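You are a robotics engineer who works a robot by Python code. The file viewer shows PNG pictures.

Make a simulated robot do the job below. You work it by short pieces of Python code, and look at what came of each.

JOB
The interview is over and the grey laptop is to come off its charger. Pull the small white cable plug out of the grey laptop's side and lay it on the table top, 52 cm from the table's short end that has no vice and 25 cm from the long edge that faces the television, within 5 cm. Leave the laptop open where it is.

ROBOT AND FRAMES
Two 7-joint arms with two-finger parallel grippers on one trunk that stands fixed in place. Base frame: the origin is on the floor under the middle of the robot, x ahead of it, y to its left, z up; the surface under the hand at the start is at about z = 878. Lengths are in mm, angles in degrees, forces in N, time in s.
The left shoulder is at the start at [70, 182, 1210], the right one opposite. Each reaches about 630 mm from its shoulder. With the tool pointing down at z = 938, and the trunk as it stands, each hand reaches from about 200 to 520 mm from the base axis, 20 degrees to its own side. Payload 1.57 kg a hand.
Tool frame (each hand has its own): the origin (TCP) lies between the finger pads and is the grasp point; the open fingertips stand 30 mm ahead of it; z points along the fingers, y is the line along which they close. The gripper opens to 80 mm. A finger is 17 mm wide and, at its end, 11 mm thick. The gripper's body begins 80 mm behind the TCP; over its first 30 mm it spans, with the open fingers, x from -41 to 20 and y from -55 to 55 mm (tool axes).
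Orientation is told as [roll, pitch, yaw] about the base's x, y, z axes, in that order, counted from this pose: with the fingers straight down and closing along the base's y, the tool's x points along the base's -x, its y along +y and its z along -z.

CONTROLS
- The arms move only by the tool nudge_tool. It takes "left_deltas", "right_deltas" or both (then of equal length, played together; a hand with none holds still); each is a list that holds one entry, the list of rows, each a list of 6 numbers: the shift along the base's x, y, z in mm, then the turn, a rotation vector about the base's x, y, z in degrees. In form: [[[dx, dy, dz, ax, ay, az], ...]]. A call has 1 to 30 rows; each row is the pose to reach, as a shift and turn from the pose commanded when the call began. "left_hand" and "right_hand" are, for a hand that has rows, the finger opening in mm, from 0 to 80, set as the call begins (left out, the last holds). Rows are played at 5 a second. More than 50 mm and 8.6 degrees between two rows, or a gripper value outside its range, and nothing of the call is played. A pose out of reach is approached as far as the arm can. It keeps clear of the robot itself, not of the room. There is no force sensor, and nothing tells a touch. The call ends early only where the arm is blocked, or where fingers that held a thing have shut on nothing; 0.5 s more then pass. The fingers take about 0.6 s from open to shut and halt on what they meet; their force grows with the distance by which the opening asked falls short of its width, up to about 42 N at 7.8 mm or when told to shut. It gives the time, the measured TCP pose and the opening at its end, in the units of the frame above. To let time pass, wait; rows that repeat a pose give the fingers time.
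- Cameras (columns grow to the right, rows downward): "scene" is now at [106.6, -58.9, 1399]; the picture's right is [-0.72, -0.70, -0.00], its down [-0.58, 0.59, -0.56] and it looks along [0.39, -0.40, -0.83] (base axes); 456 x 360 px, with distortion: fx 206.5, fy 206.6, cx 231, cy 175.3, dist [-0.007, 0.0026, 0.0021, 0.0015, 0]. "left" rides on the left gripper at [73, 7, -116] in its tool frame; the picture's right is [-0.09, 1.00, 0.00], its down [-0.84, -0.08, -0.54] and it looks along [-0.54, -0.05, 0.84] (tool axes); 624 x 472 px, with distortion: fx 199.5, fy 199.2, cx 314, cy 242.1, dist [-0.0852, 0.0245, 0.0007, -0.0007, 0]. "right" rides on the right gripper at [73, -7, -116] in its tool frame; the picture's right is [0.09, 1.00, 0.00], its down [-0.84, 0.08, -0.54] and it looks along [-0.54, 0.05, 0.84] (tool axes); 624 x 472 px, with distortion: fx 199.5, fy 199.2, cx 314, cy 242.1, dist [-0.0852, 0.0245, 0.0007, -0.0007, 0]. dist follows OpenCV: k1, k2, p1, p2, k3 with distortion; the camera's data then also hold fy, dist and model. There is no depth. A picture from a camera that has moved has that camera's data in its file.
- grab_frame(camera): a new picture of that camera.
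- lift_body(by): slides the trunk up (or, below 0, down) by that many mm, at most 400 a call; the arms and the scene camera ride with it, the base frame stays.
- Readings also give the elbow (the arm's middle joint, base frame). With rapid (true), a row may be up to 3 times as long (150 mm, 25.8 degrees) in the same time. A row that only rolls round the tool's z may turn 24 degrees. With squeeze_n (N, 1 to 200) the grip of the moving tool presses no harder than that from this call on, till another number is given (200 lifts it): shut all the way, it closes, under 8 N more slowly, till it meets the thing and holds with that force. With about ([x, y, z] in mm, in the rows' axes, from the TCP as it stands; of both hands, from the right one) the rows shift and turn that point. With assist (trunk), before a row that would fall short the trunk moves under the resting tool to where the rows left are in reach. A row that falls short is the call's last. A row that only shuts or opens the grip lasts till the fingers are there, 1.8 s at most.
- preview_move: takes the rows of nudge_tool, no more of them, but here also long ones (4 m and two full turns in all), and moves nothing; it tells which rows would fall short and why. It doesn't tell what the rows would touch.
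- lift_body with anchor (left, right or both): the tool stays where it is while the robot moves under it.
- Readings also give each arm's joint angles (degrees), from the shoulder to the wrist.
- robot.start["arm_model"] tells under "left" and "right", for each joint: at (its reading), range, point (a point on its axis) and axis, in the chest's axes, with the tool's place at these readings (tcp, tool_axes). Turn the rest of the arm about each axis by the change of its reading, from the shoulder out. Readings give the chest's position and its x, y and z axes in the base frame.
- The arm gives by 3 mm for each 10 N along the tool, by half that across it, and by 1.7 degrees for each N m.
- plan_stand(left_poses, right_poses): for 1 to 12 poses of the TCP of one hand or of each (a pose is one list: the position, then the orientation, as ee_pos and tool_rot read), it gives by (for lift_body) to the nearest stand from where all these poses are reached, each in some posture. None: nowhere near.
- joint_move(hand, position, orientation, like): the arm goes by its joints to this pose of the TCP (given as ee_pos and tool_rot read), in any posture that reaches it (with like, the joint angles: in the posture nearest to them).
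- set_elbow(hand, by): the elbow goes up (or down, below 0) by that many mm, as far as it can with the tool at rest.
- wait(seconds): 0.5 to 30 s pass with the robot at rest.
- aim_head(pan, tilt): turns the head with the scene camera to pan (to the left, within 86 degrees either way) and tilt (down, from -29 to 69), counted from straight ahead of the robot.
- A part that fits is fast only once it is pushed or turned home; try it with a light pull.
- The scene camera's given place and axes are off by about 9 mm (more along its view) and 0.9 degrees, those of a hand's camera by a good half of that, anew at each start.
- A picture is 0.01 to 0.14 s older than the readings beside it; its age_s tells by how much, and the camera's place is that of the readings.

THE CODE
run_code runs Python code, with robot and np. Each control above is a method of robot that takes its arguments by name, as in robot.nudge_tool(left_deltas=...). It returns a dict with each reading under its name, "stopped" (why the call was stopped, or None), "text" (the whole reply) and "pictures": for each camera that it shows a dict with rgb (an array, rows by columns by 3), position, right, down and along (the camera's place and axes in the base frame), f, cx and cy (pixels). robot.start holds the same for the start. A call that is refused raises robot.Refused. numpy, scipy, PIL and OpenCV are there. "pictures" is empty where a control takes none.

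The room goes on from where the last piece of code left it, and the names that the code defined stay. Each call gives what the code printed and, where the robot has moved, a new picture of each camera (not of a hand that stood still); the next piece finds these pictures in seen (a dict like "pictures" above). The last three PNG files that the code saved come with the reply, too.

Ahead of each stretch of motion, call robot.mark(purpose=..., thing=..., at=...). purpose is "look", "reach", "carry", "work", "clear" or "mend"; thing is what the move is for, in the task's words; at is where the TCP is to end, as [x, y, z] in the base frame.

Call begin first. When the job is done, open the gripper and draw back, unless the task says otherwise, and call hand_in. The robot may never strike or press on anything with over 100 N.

Request:
begin()

```text
The code runs in /workdir/runs/start0.
time: 0.0
left_ee_pos: [227.9, -2.1, 1160.4]
left_tool_rot: [0.1, 0.1, 0.1]
left_grip_width: 80.0
left_joint angles: [121.1, 9.5, -75.2, 106.0, -54.6, 98.5, -76.7]
left_elbow: [254.7, 197.8, 1327.2]
right_ee_pos: [225.5, -346.7, 1093.9]
right_tool_rot: [0.0, 0.0, 0.1]
right_grip_width: 79.9
right_joint angles: [41.2, 117.5, -29.6, 121.8, 115.0, -91.3, 15.8]
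right_elbow: [24.7, -379.6, 1290.3]
trunk travel left (down, up): [-847.0, 93.0]
chest position: [0.9, -3.4, 1210.6]
chest axes: [[1.0, 0.0, -0.0014], [0.0, 1.0, 0.0018], [0.0014, -0.0018, 1.0]]
head pan, tilt: [-45.9, 55.7]
at 0 s; pictures: scene, right, left
```

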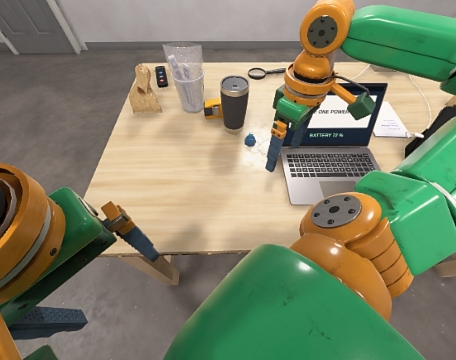

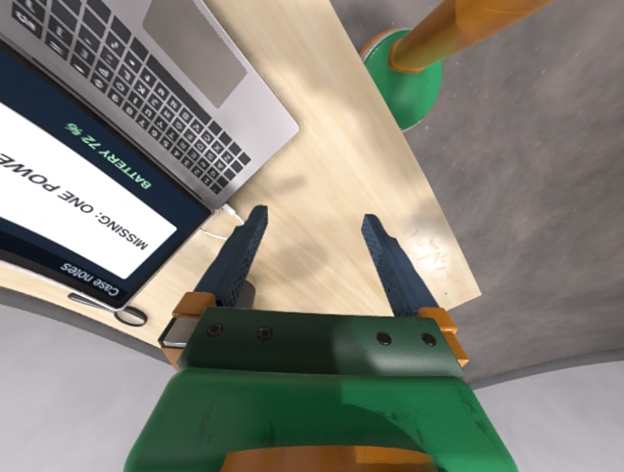

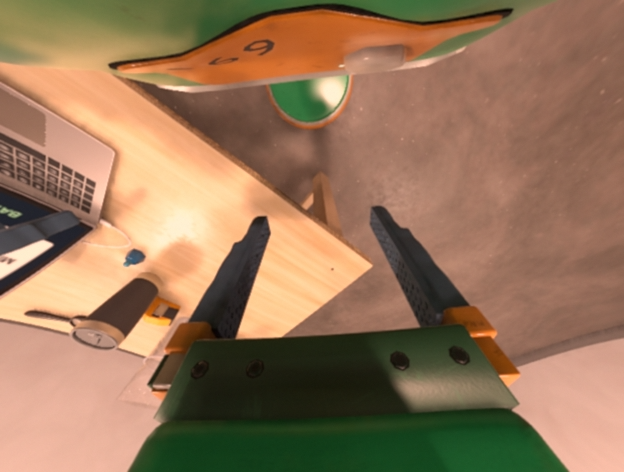

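```python
from PIL import Image
import cv2, json
S=robot.start
print(S.keys())
for k,p in S['pictures'].items():
    print(k,{a:b for a,b in p.items() if a!='rgb'})
def save(p,name,sc=3,box=None):
    im=Image.fromarray(np.asarray(p['rgb']).astype('uint8'))
    if box: im=im.crop(box)
    im=im.resize((int(im.width*sc),int(im.height*sc)),Image.BICUBIC); im.save(name)
save(S['pictures']['scene'],'s0.png',3)
save(S['pictures']['right'],'r0.png',2.3)
save(S['pictures']['left'],'l0.png',2.3)
print(S['arm_model'])
```

```text
dict_keys(['stopped', 'text', 'time', 'left_ee_pos', 'left_tool_rot', 'left_grip_width', 'left_joint angles', 'left_elbow', 'right_ee_pos', 'right_tool_rot', 'right_grip_width', 'right_joint angles', 'right_elbow', 'trunk travel left (down, up)', 'chest position', 'chest axes', 'head pan, tilt', 'pictures', 'arm_model'])
scene {'position': array([ 106.6,  -58.9, 1399. ]), 'right': array([-7.179e-01, -6.961e-01, -2.000e-04]), 'down': array([-0.5759,  0.5941, -0.5616]), 'along': array([ 0.3911, -0.403 , -0.8274]), 'f': 206.5, 'cx': 231.0, 'cy': 175.3, 'fy': 206.6, 'dist': array([-0.007 ,  0.0026,  0.0021,  0.0015,  0.    ]), 'model': 'radial', 'age_s': 0.022}
right {'position': array([ 151.1, -354.9, 1210.6]), 'right': array([-9.450e-02,  9.955e-01,  7.000e-04]), 'down': array([0.8361, 0.079 , 0.5428]), 'along': array([ 0.5403,  0.0519, -0.8399]), 'f': 199.5, 'cx': 314.0, 'cy': 242.1, 'fy': 199.2, 'dist': array([-0.0852,  0.0245,  0.0007, -0.0007,  0.    ]), 'model': 'radial', 'age_s': 0.019}
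left {'position': array([ 156.4,    5. , 1276.5]), 'right': array([ 9.190e-02,  9.958e-01, -2.000e-04]), 'down': array([ 0.8379, -0.0773,  0.5405]), 'along': array([ 0.5381, -0.0499, -0.8414]), 'f': 199.5, 'cx': 314.0, 'cy': 242.1, 'fy': 199.2, 'dist': array([-0.0852,  0.0245,  0.0007, -0.0007,  0.    ]), 'model': 'radial', 'age_s': 0.035}
{'left': {'at': [121.12, 9.55, -75.19, 106.03, -54.61, 98.54, -76.66], 'range': [[-66.0, 170.0], [-23.0, 147.0], [-147.0, 147.0], [2.0, 144.0], [-164.0, 164.0], [-115.0, 115.0], [-172.0, 172.0]], 'point': [[68.3, 131.9, -0.3], [68.3, 184.2, -0.4], [123.6, 195.1, 33.0], [252.7, 199.2, 117.9], [256.1, 134.9, 140.4], [224.8, 3.0, 161.1], [224.9, 2.9, 106.1]], 'axis': [[0.0, -1.0, 0.0018], [-0.518, 0.0015, 0.8554], [-0.8435, -0.1667, -0.5105], [0.537, -0.2535, -0.8046], [0.2283, 0.9619, -0.1507], [0.973, -0.2306, 0.0023], [-0.0017, 0.0026, 1.0]], 'slides': [False, False, False, False, False, False, False], 'tcp': [225.2, 2.5, -48.9], 'tool_axes': [[-1.0, -0.0002, -0.0017], [-0.0002, 1.0, -0.0026], [0.0017, -0.0026, -1.0]]}, 'right': {'at': [41.2, 117.49, -29.64, 121.84, 115.0, -91.26, 15.83], 'range': [[-66.0, 170.0], [-23.0, 147.0], [-147.0, 147.0], [2.0, 144.0], [-164.0, 164.0], [-115.0, 115.0], [-172.0, 172.0]], 'point': [[68.3, -127.6, 0.1], [68.3, -179.9, 0.2], [48.4, -238.0, 23.0], [22.9, -378.6, 81.8], [90.3, -380.5, 92.8], [222.1, -342.9, 96.0], [222.2, -343.0, 41.0]], 'axis': [[0.0, -1.0, 0.0018], [-0.7515, -0.0012, -0.6598], [-0.3045, -0.8865, 0.3484], [-0.137, 0.4027, 0.905], [0.9614, 0.274, 0.0236], [0.274, -0.9617, 0.0025], [0.0023, -0.0019, -1.0]], 'slides': [False, False, False, False, False, False, False], 'tcp': [222.6, -343.3, -114.0], 'tool_axes': [[-1.0, -0.0013, -0.0023], [-0.0013, 1.0, -0.0019], [0.0023, -0.0019, -1.0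]]}}
at 0 s; pictures: s0.png, r0.png, l0.png
```

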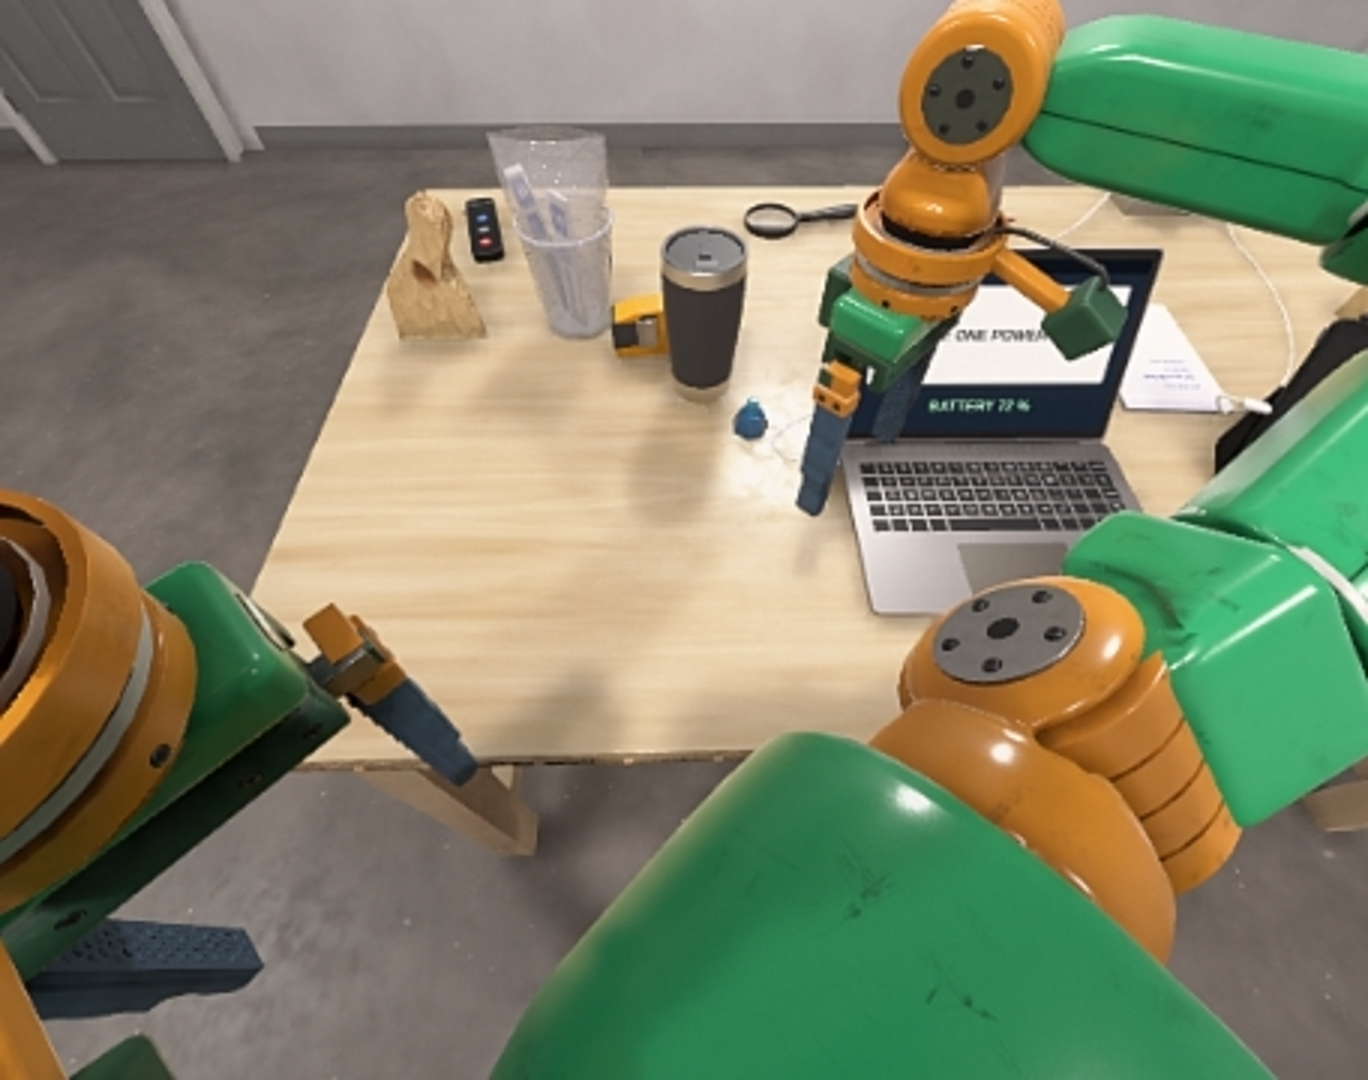

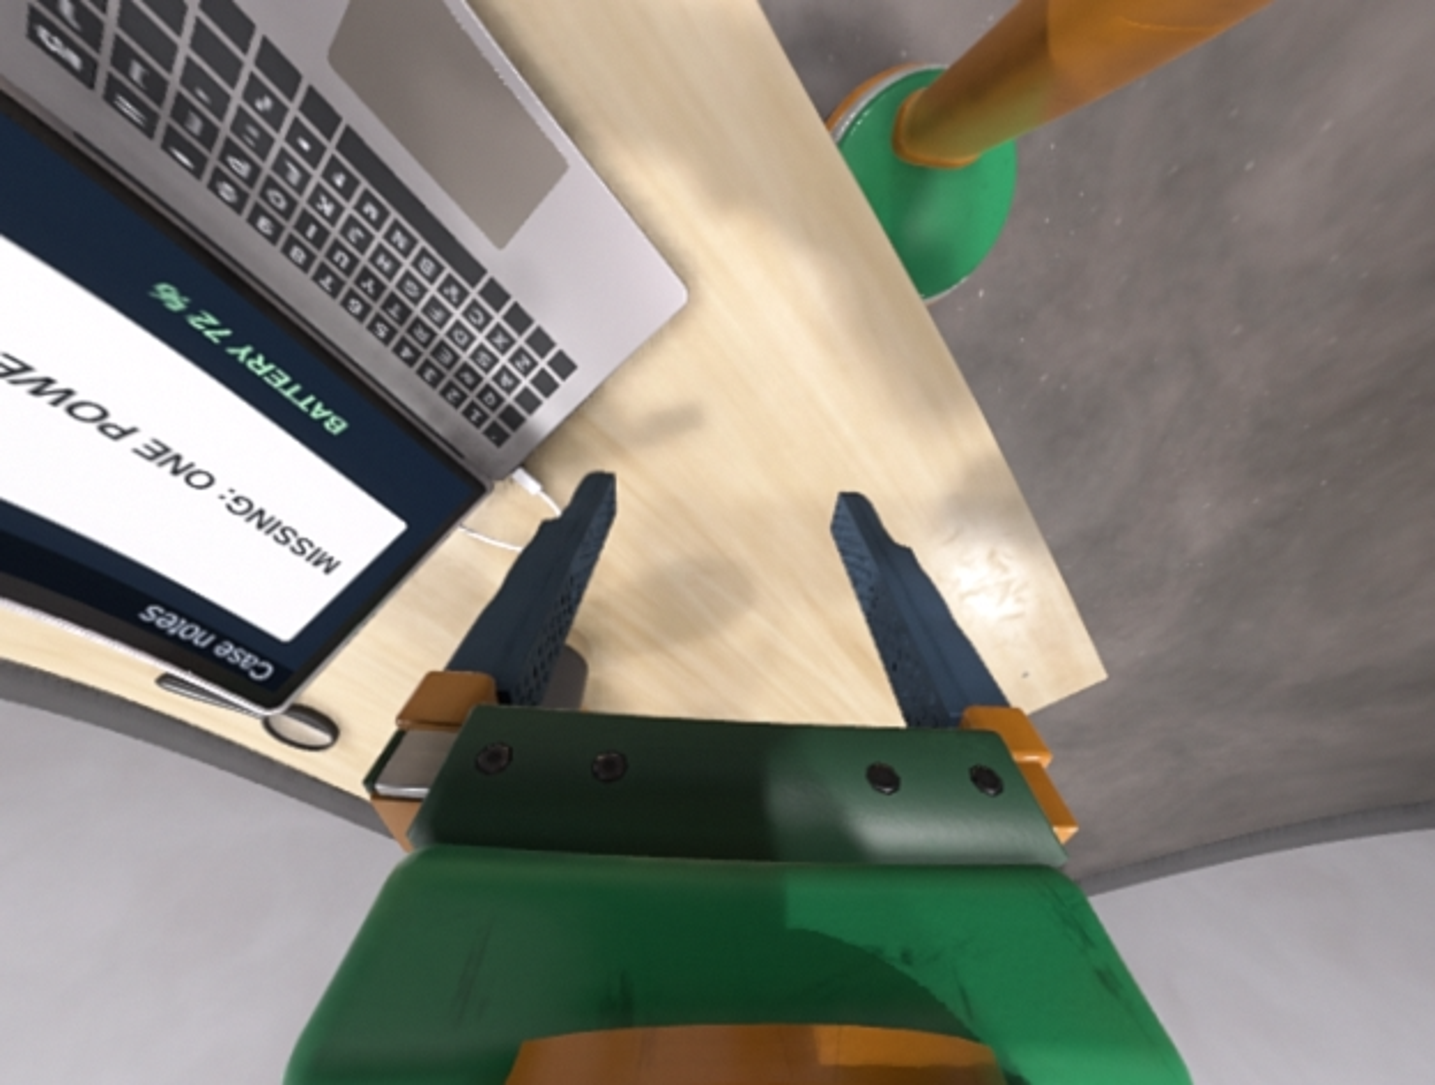

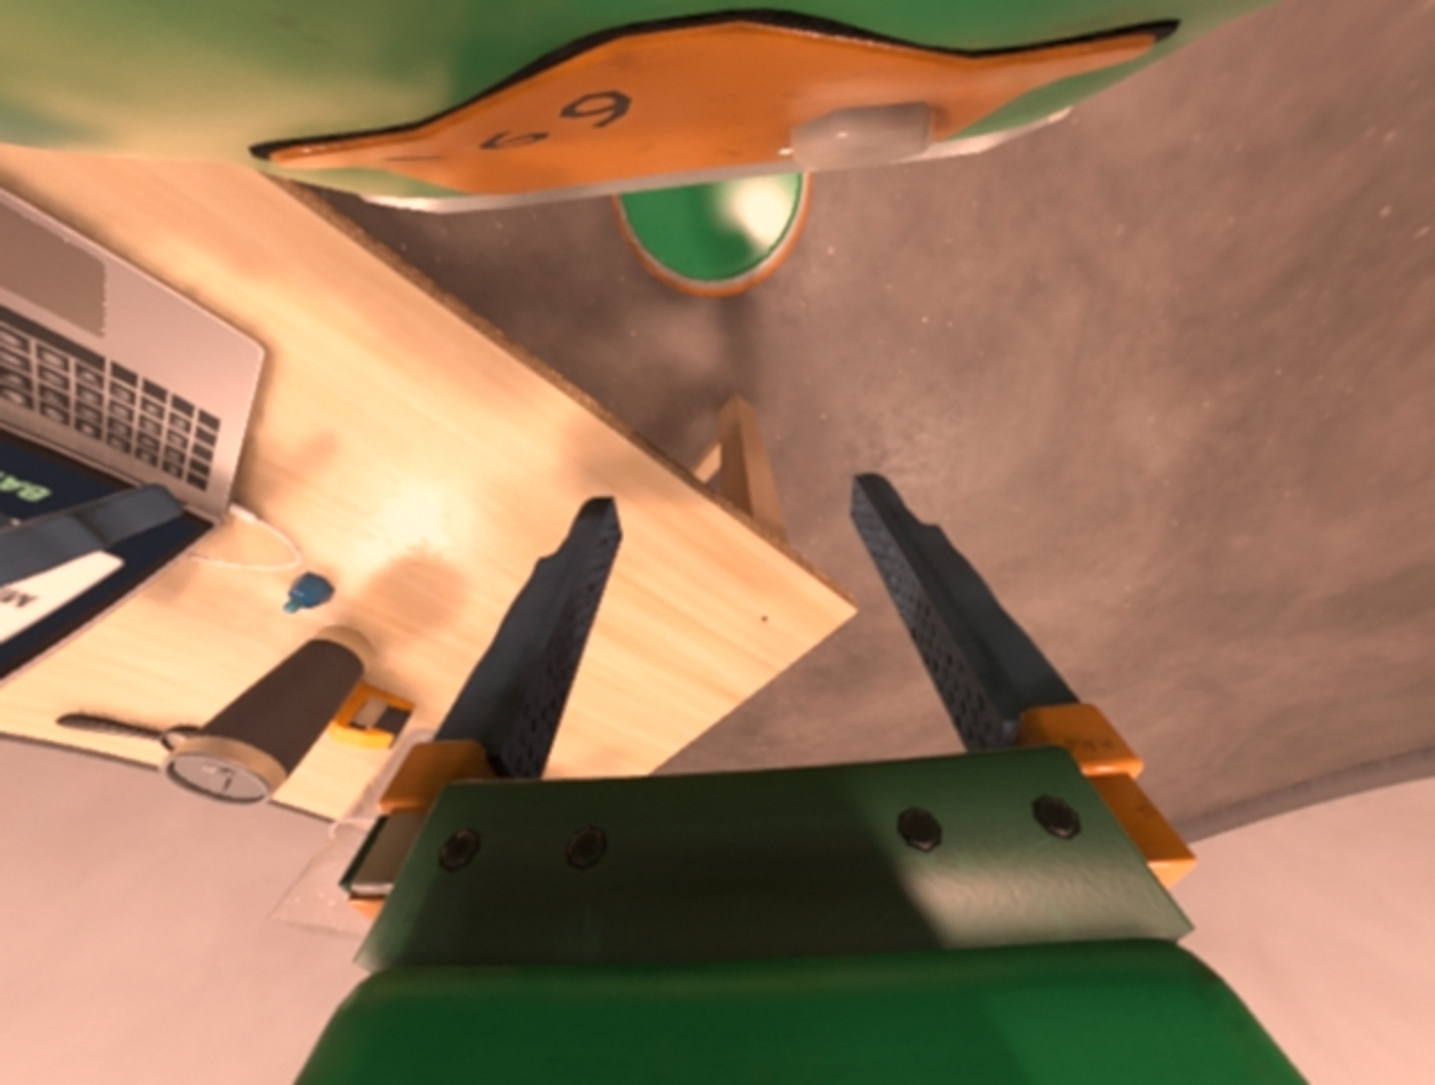

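```python
def KD(p):
    return np.array([[p['f'],0,p['cx']],[0,p.get('fy',p['f']),p['cy']],[0,0,1.]]), np.array(p['dist'],float)
def Rm(p): return np.array([p['right'],p['down'],p['along']],float).T
def ray(p,u,v):
    K,D=KD(p)
    x=cv2.undistortPointsIter(np.array([[[u,v]]],float),K,D,None,None,(cv2.TERM_CRITERIA_COUNT|cv2.TERM_CRITERIA_EPS,100,1e-9))[0,0]
    d=Rm(p)@np.array([x[0],x[1],1]); return np.array(p['position'],float), d/np.linalg.norm(d)
def onz(p,u,v,z=878):
    o,d=ray(p,u,v); return o+d*(z-o[2])/d[2]
def proj(p,X):
    K,D=KD(p); X=np.atleast_2d(np.array(X,float))
    c=(X-np.array(p['position']))@Rm(p)
    return cv2.projectPoints(c,np.zeros(3),np.zeros(3),K,D)[0][:,0]
def tri(obs):
    A=np.zeros((3,3));b=np.zeros(3);rs=[]
    for p,u,v in obs:
        o,d=ray(p,u,v);M=np.eye(3)-np.outer(d,d);A+=M;b+=M@o;rs.append((o,M))
    X=np.linalg.solve(A,b); return X,[float(np.linalg.norm(M@(X-o))) for o,M in rs]
def un(u,v,sc,box=(0,0)): return ((u+.5)/sc-.5+box[0],(v+.5)/sc-.5+box[1])
np.set_printoptions(precision=1,suppress=True)
s0,r0,l0=[S['pictures'][k] for k in('scene','right','left')]
print('scene')
for n,(u,v) in dict(farL=(420,189),far2=(1080,186),left1=(255,590),near1=(310,765),near2=(740,752),lapFL=(872,613),lapBL=(843,446),mug=(703,395),blue=(750,430)).items():
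    print(n,onz(s0,*un(u,v,3)))
print('right')
for n,(u,v) in dict(corner=(1108,678),near1=(757,0),near2=(925,303),sh=(1030,712),lapFL=(690,298),plug=(520,476),plug2=(541,495)).items():
    print(n,onz(r0,*un(u,v,2.3)))
print('left')
for n,(u,v) in dict(corner=(857,608),near1=(270,178),near2=(600,420),sh=(650,772),lapFL=(266,347),plug=(232,510),plug2=(255,521),blue=(312,590)).items():
    print(n,onz(l0,*un(u,v,2.3)))
print(tri([(r0,*un(1108,678,2.3)),(l0,*un(857,608,2.3))]))
print(tri([(r0,*un(690,298,2.3)),(l0,*un(266,347,2.3)),(s0,*un(872,613,3))]))
print(tri([(r0,*un(520,476,2.3)),(l0,*un(232,510,2.3))]))
save(r0,'a.png',10,(180,170,290,260)); save(l0,'b.png',10,(70,190,180,280)); save(s0,'c.png',10,(220,110,330,200))
```

```text
scene
farL [1139.3 -480.1  878. ]
far2 [  370.5 -1235.7   878. ]
left1 [604.3  31.4 878. ]
near1 [414.7  70.3 878. ]
near2 [ 171.9 -179.7  878. ]
lapFL [ 167.2 -358.4  878. ]
lapBL [ 309.6 -506.7  878. ]
mug [ 477.2 -456.2  878. ]
blue [ 399.9 -452.7  878. ]
right
corner [483.9 109.  878. ]
near1 [  29.3 -348.6  878. ]
near2 [ 154.7 -221.3  878. ]
sh [545.4  43.7 878. ]
lapFL [ 168.4 -374.2  878. ]
plug [ 303.9 -500.4  878. ]
plug2 [ 319.2 -485.4  878. ]
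left
corner [492.1 125.  878. ]
near1 [  63.3 -307.6  878. ]
near2 [ 258.7 -112.5  878. ]
sh [ 786.9 -164.2  878. ]
lapFL [ 165.3 -382.1  878. ]
plug [ 306.  -518.1  878. ]
plug2 [ 320.6 -501.7  878. ]
blue [ 411.9 -492.1  878. ]
(array([499.9, 128.6, 865.2]), [2.3041683418198846, 2.304168341819826])
(array([ 167. , -369.8,  880. ]), [4.433233834812003, 7.567120393487653, 10.955272751417262])
(array([ 297.3, -492.8,  896.4]), [1.697951791186714, 1.6979517911866764])
at 0 s; pictures: a.png, b.png, c.png
```

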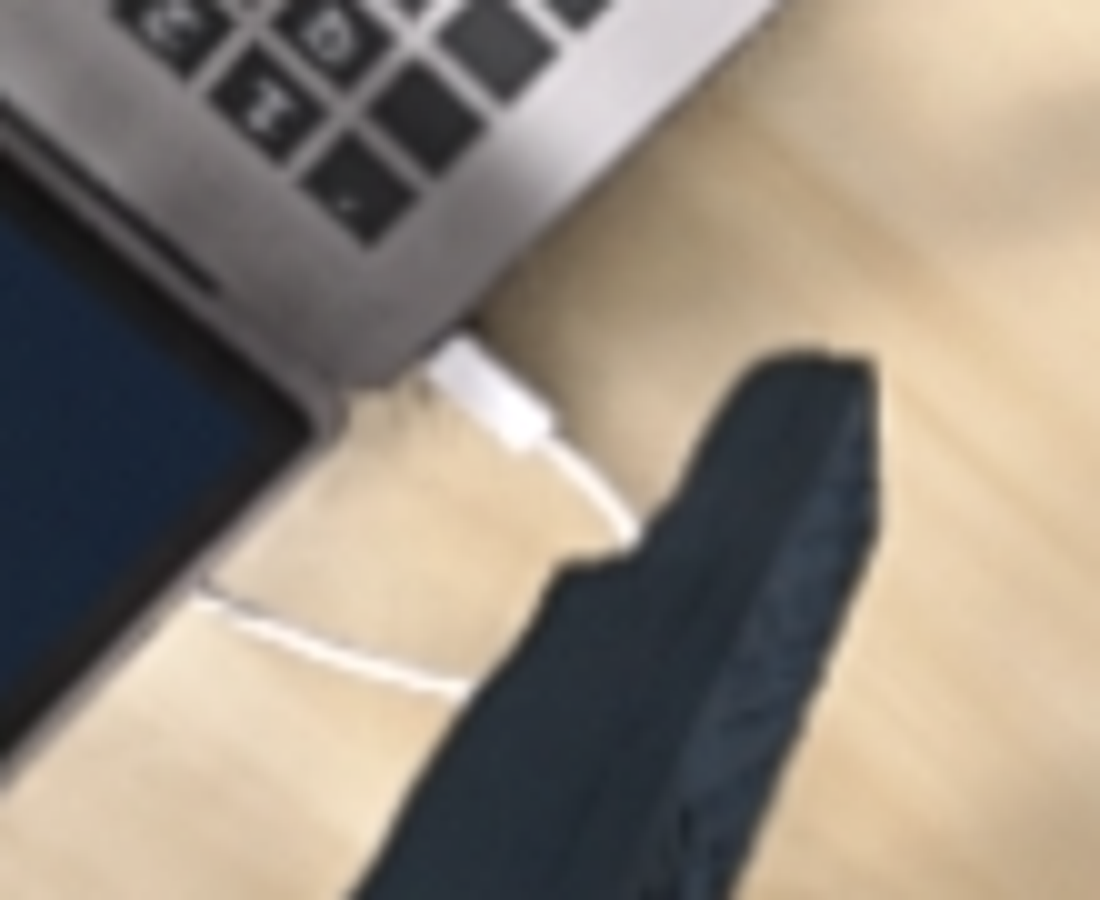

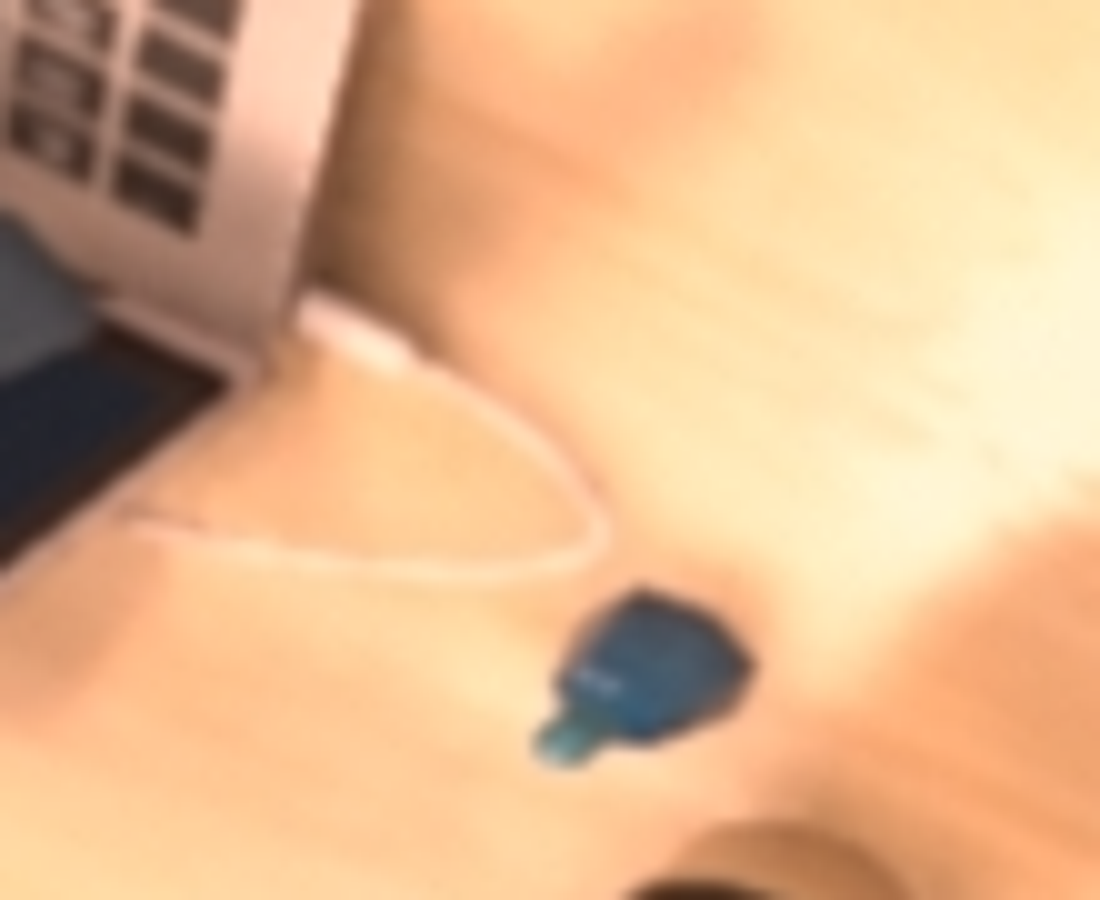

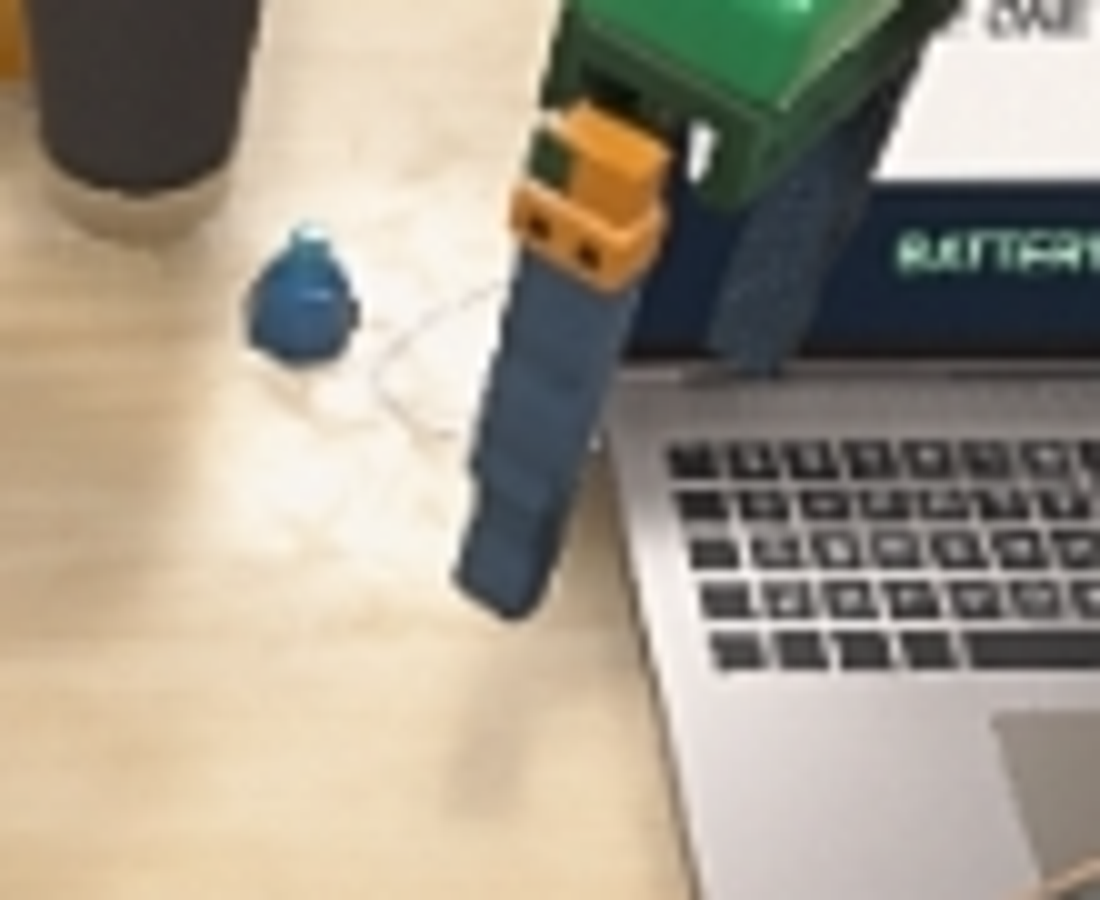

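```python
robot.mark(purpose="look",thing="vice and television",at=list(S['right_ee_pos']))
r=robot.aim_head(pan=-72,tilt=22)
print(r['text'])
s1=robot.grab_frame(camera='scene')['pictures']['scene']
save(s1,'s1.png',3)
```

```text
time: 1.4
left_ee_pos: [227.8, -1.9, 1160.4]
left_tool_rot: [0.1, 0.1, 0.1]
left_grip_width: 80.0
left_joint angles: [121.1, 9.6, -75.2, 106.0, -54.5, 98.6, -76.7]
left_elbow: [254.8, 197.2, 1324.2]
right_ee_pos: [225.8, -346.8, 1094.0]
right_tool_rot: [0.1, 0.1, 0.1]
right_grip_width: 79.9
right_joint angles: [41.1, 117.4, -29.5, 121.7, 115.0, -91.4, 15.8]
right_elbow: [24.7, -379.6, 1290.3]
trunk travel left (down, up): [-847.0, 93.0]
chest position: [0.9, -3.5, 1210.6]
chest axes: [[1.0, 0.0, -0.0014], [0.0, 1.0, 0.0018], [0.0014, -0.0018, 1.0]]
head pan, tilt: [-72.1, 22.0]
at 1 s; pictures: scene, s1.png
```

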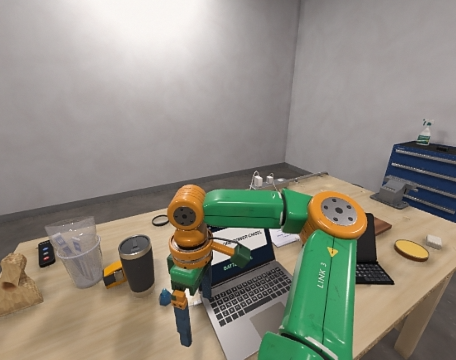

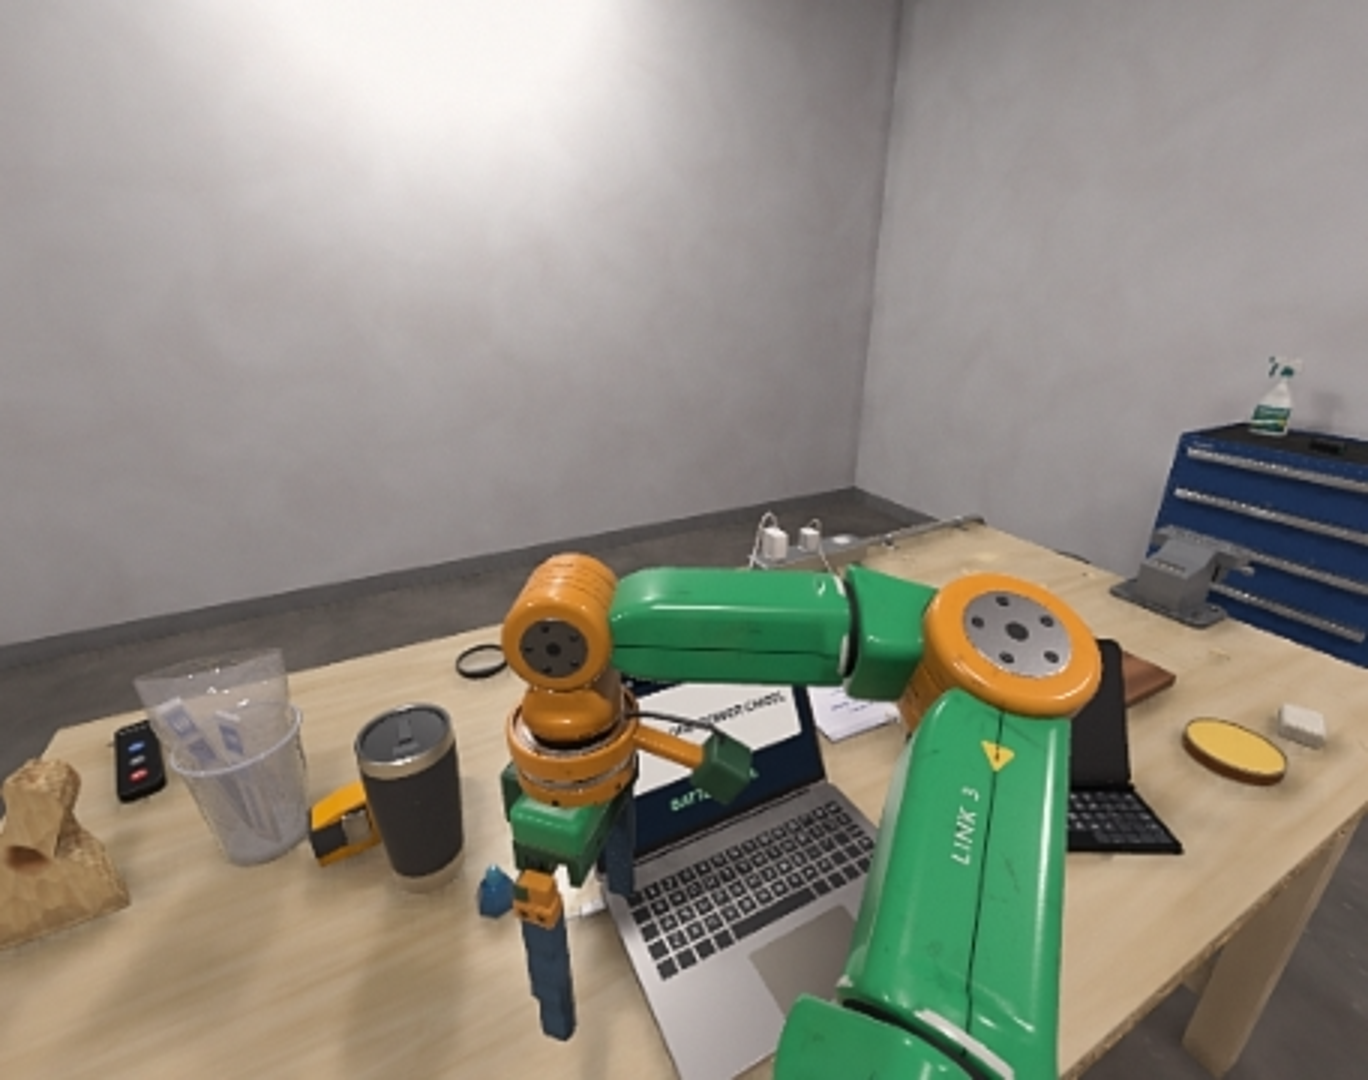

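```python
robot.mark(purpose="look",thing="television",at=list(S['right_ee_pos']))
r=robot.aim_head(pan=85,tilt=10)
s2=robot.grab_frame(camera='scene')['pictures']['scene']
save(s2,'s2.png',3)
```

```text
at 4 s; pictures: scene, s2.png
```

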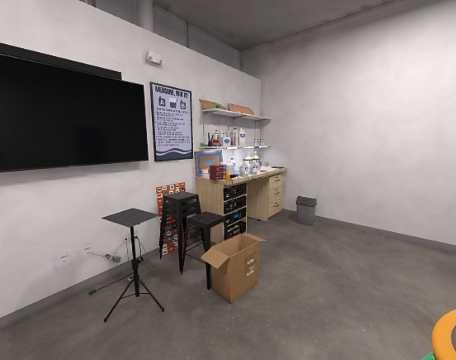

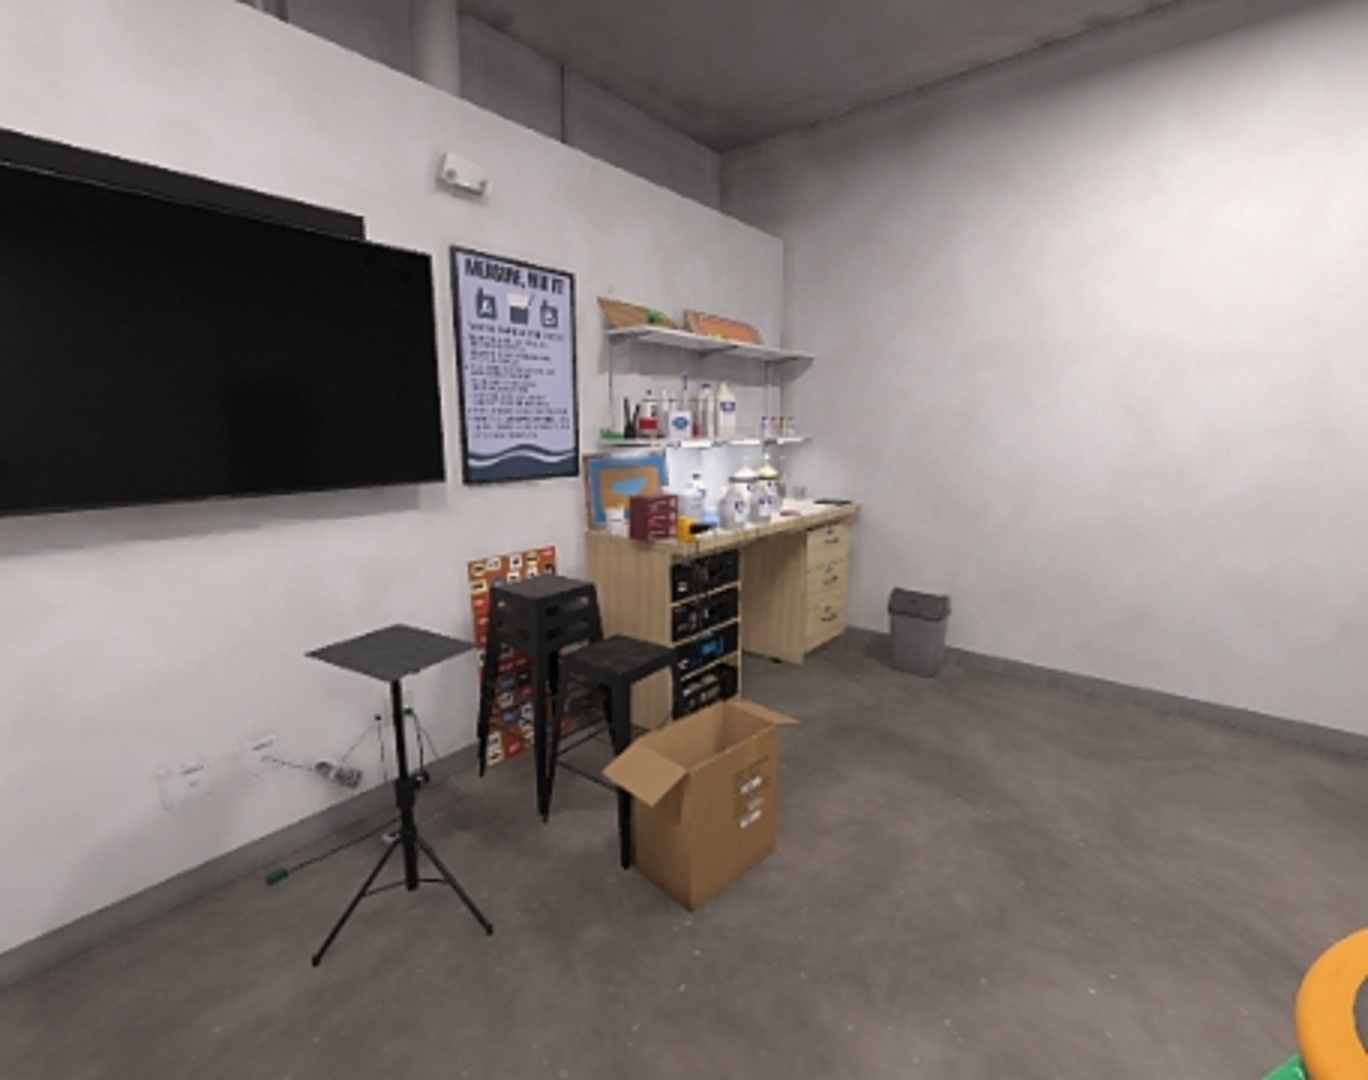

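```python
robot.mark(purpose="look",thing="white cable plug and table edges",at=list(S['right_ee_pos']))
r=robot.aim_head(pan=-40,tilt=48)
s3=robot.grab_frame(camera='scene')['pictures']['scene']
save(s3,'s3.png',3)
print({a:b for a,b in s3.items() if a!='rgb'})
def avg(cam,n=6):
    ps=[robot.grab_frame(camera=cam)['pictures'][cam] for i in range(n)]
    p=dict(ps[-1]); p['rgb']=np.mean([np.asarray(q['rgb'],float) for q in ps],0); return p
r0a=avg('right'); l0a=avg('left'); s3=avg('scene')
def ortho(p,z,xr,yr,res=1.0,O=np.zeros(2),ex=np.array([1.,0]),ey=np.array([0,1.])):
    a=np.arange(xr[0],xr[1],res); b=np.arange(yr[1],yr[0],-res)
    A,B=np.meshgrid(a,b); P=O+A[...,None]*ex+B[...,None]*ey
    X=np.concatenate([P,np.full(A.shape+(1,),z)],-1).reshape(-1,3)
    c=(X-np.array(p['position']))@Rm(p); x=c[:,0]/c[:,2]; y=c[:,1]/c[:,2]
    K,D=KD(p); r2=x*x+y*y; k=1+D[0]*r2+D[1]*r2*r2
    u=K[0,0]*(x*k+2*D[2]*x*y+D[3]*(r2+2*x*x))+K[0,2]; v=K[1,1]*(y*k+D[2]*(r2+2*y*y)+2*D[3]*x*y)+K[1,2]
    u[c[:,2]<=0]=-1
    return cv2.remap(np.asarray(p['rgb']).astype('uint8'),u.reshape(A.shape).astype('float32'),v.reshape(A.shape).astype('float32'),cv2.INTER_CUBIC)
C=np.array([490,120.]);U=np.array([-1,-1])/2**.5;V=np.array([1,-1])/2**.5
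ims=[]
for p in (s3,s0,r0a,l0a):
    im=ortho(p,878,(-50,950),(-50,650),1.25,C,U,V).copy()
    for a in range(0,950,100): cv2.line(im,(int((a+50)/1.25),0),(int((a+50)/1.25),im.shape[0]),(255,0,0),1)
    for b in range(0,650,100): cv2.line(im,(0,int((650-b)/1.25)),(im.shape[1],int((650-b)/1.25)),(255,0,0),1)
    ims.append(im)
Image.fromarray(np.vstack([np.hstack(ims[:2]),np.hstack(ims[2:])])).save('o.png')
```

```text
{'position': array([ 118.8,  -58.7, 1410.1]), 'right': array([-0.6, -0.8, -0. ]), 'down': array([-0.6,  0.5, -0.7]), 'along': array([ 0.5, -0.4, -0.7]), 'f': 206.5, 'cx': 231.0, 'cy': 175.3, 'fy': 206.6, 'dist': array([-0.,  0.,  0.,  0.,  0.]), 'model': 'radial', 'age_s': 0.027}
at 7 s; pictures: scene, s3.png, o.png
```

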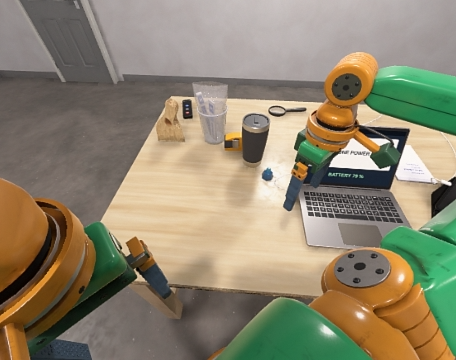

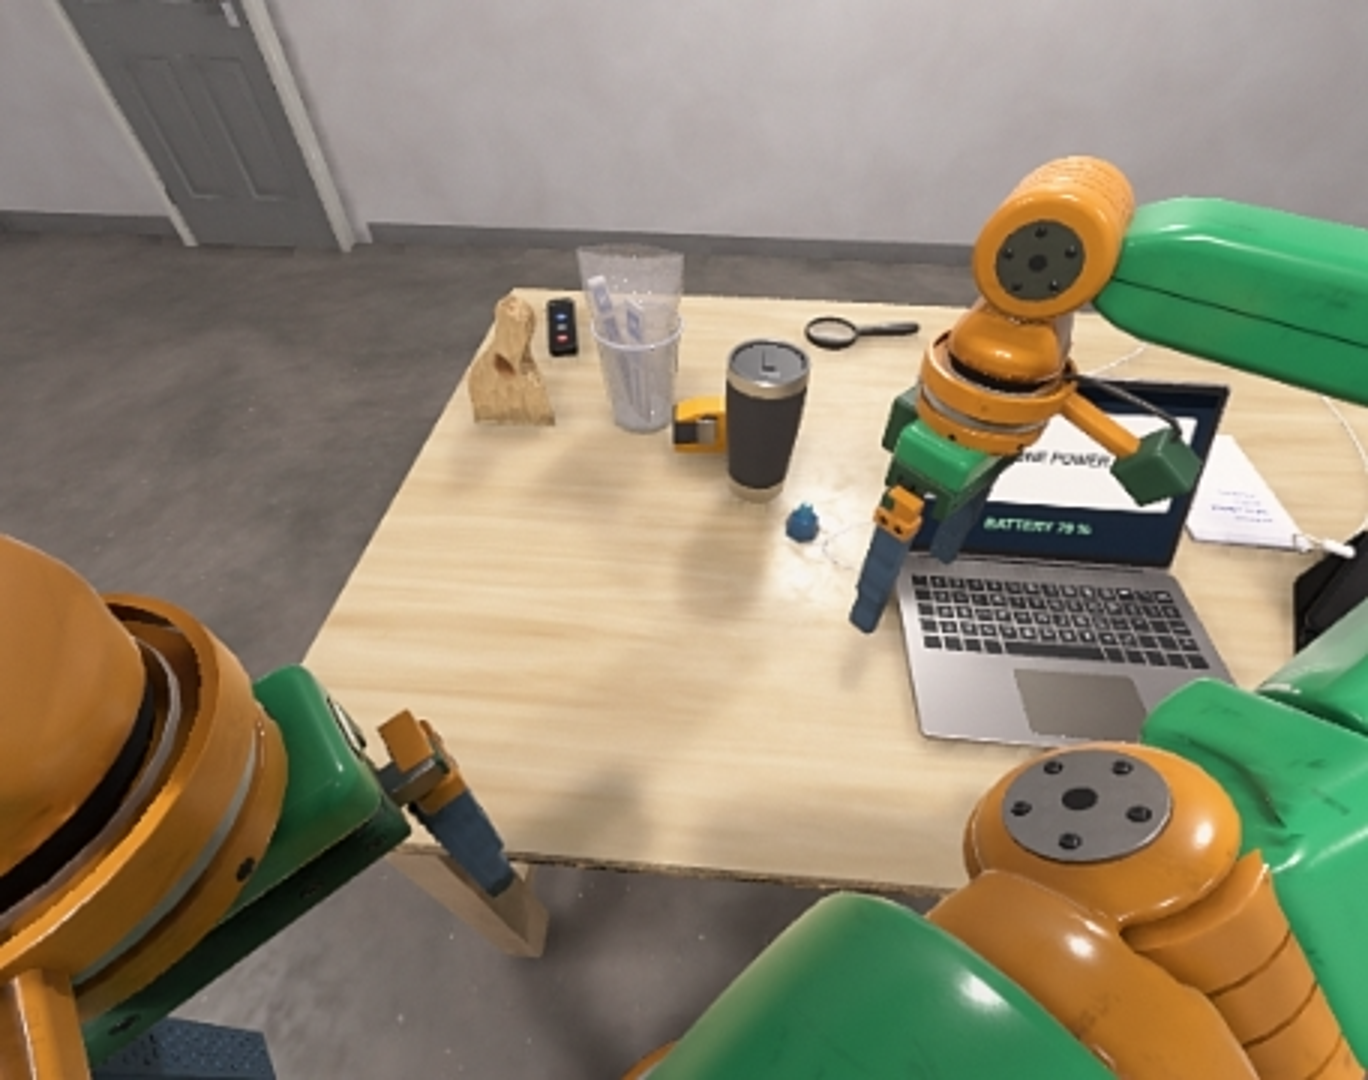

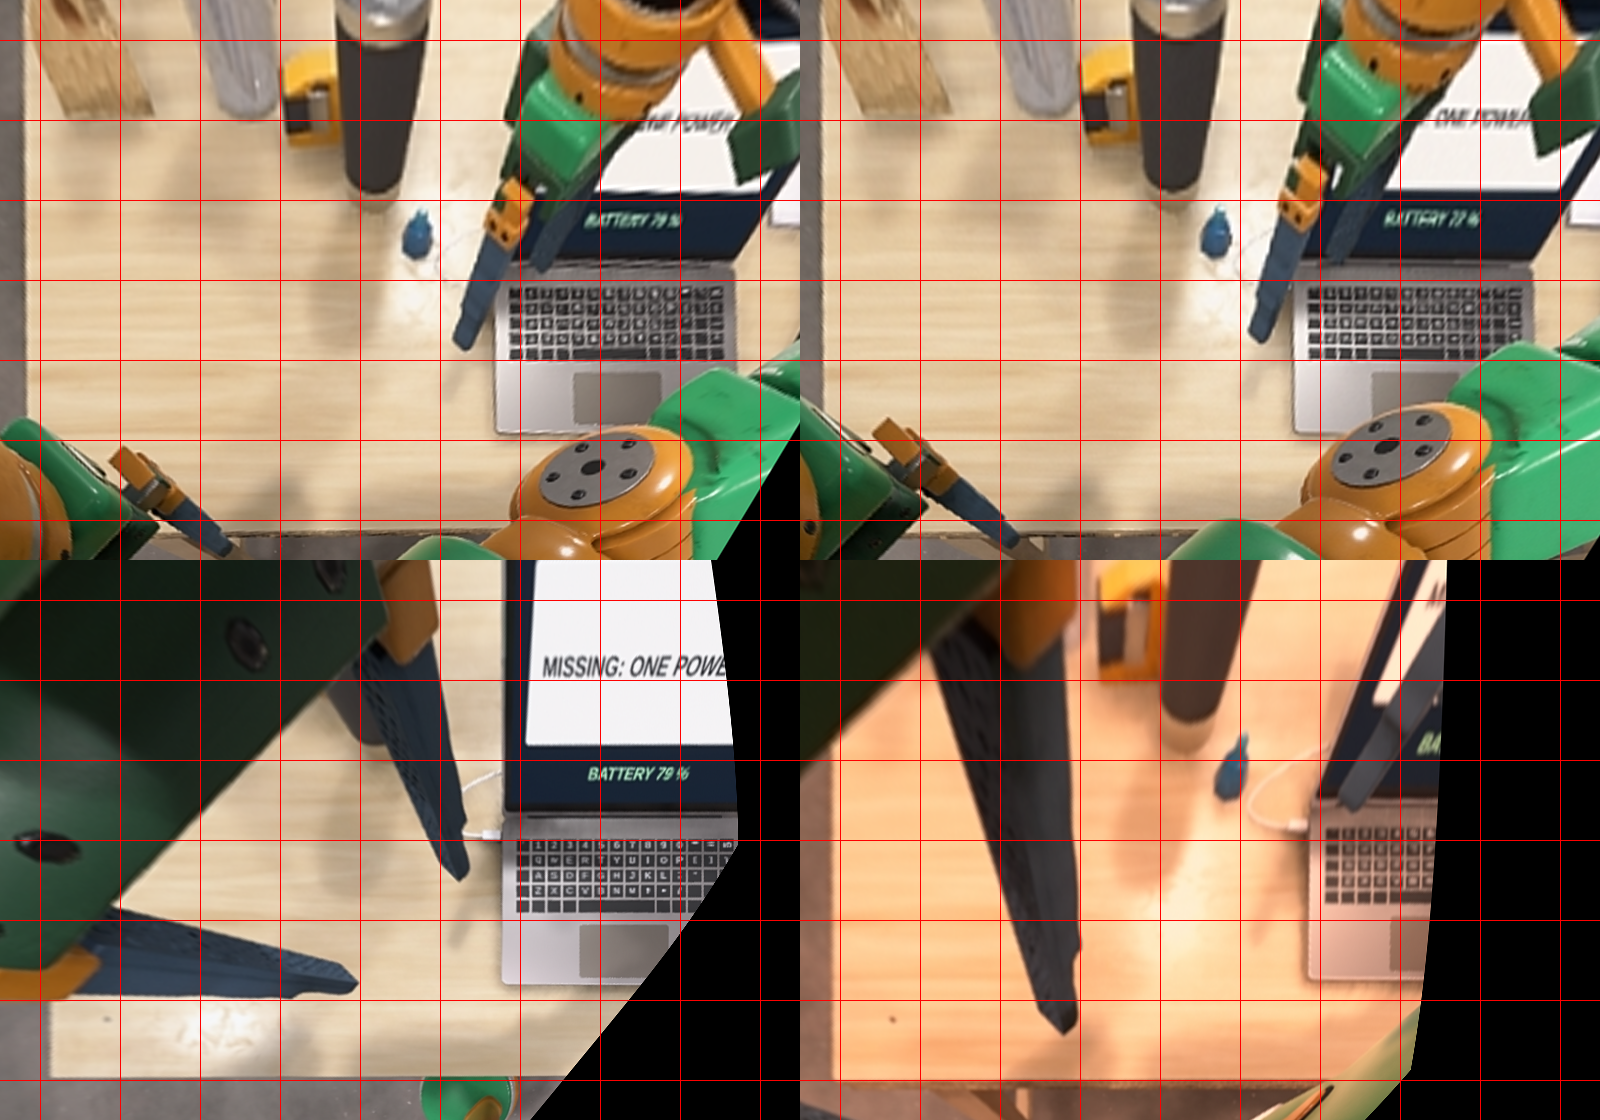

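```python
from scipy.spatial.transform import Rotation as Rot, Slerp
U3=np.r_[U,0];V3=np.r_[V,0];Z3=np.array([0,0,1.]);C3=np.r_[C,0]
def T(X): X=np.array(X); return np.array([(X-C3)@U3,(X-C3)@V3,X[2]])
def B(u,v,z): return C3+u*U3+v*V3+z*Z3
def onu(p,a,b,u):
    o,d=ray(p,a,b); return T(o+d*(u-(o-C3)@U3)/(d@U3))
print('hinge R',T(onz(s0,*un(1103,440,3),893)),T(onz(s3,*un(1170,570,3),893)))
print('top R',onu(s0,*un(1163,250,3),855),onu(s3,*un(1228,385,3),855))
print('mug top',T(tri([(s3,*un(768,362,3)),(l0,*un(217,778,2.3))])[0]))
print('blue',T(tri([(s3,*un(802,527,3)),(l0,*un(312,590,2.3))])[0]))
R0=np.diag([-1,1,-1.])
def Rtool(rpy): return Rot.from_euler('xyz',rpy,degrees=True).as_matrix()@R0
def rpy(R): return Rot.from_matrix(R@R0.T).as_euler('xyz',degrees=True)
t=np.radians(12)
zg=-Z3*np.cos(t)+U3*np.sin(t); xg=U3*np.cos(t)+Z3*np.sin(t); Rg=np.array([xg,np.cross(zg,xg),zg]).T
print(rpy(Rg))
st=robot.grab_frame(camera='right'); print(st.keys())
cur=np.array(r['right_ee_pos']);Rc=Rtool(r['right_tool_rot'])
print(T(cur))
def rows(p0,Ra,p1,Rb,n,ease=True):
    rv=Rot.from_matrix(Rb@Ra.T).as_rotvec(degrees=True); out=[]
    for i in range(1,n+1):
        s=i/n
        if ease: s=0.5*s+0.5*(3*s*s-2*s**3)
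        out.append([float(x) for x in np.r_[(p1-p0)*s,rv*s]])
    return out
tip=B(562,300,882); G=tip-30*zg; pre=G-55*zg
print(G,pre,T(pre))
rw=rows(cur,Rc,pre,Rg,9)
rv=rw[-1][3:]
full=rw+[list(G-cur)+rv,list(G-25*U3-cur)+rv,list(B(515,250,912)-cur)+rv,list(B(490,240,1030)-cur)+rv]
print(robot.preview_move(right_deltas=[full])['text'])
save(r0a,'a.png',8,(220,190,420,290))
```

```text
hinge R [851.1 307.4 893. ] [853.7 308.7 893. ]
top R [ 855.   401.3 1058.7] [ 855.   404.  1059.6]
mug top [ 415.   363.2 1084.6]
blue [460.7 290.6 942.7]
[-0. 12. 45.]
dict_keys(['stopped', 'text', 'taken', 'pictures'])
[ 517.   143.2 1094.1]
[ 309.1 -485.1  911.3] [ 317.2 -477.   965.1] [544.3 300.  965.1]
every row is in reach
at 7 s; pictures: scene, a.png
```

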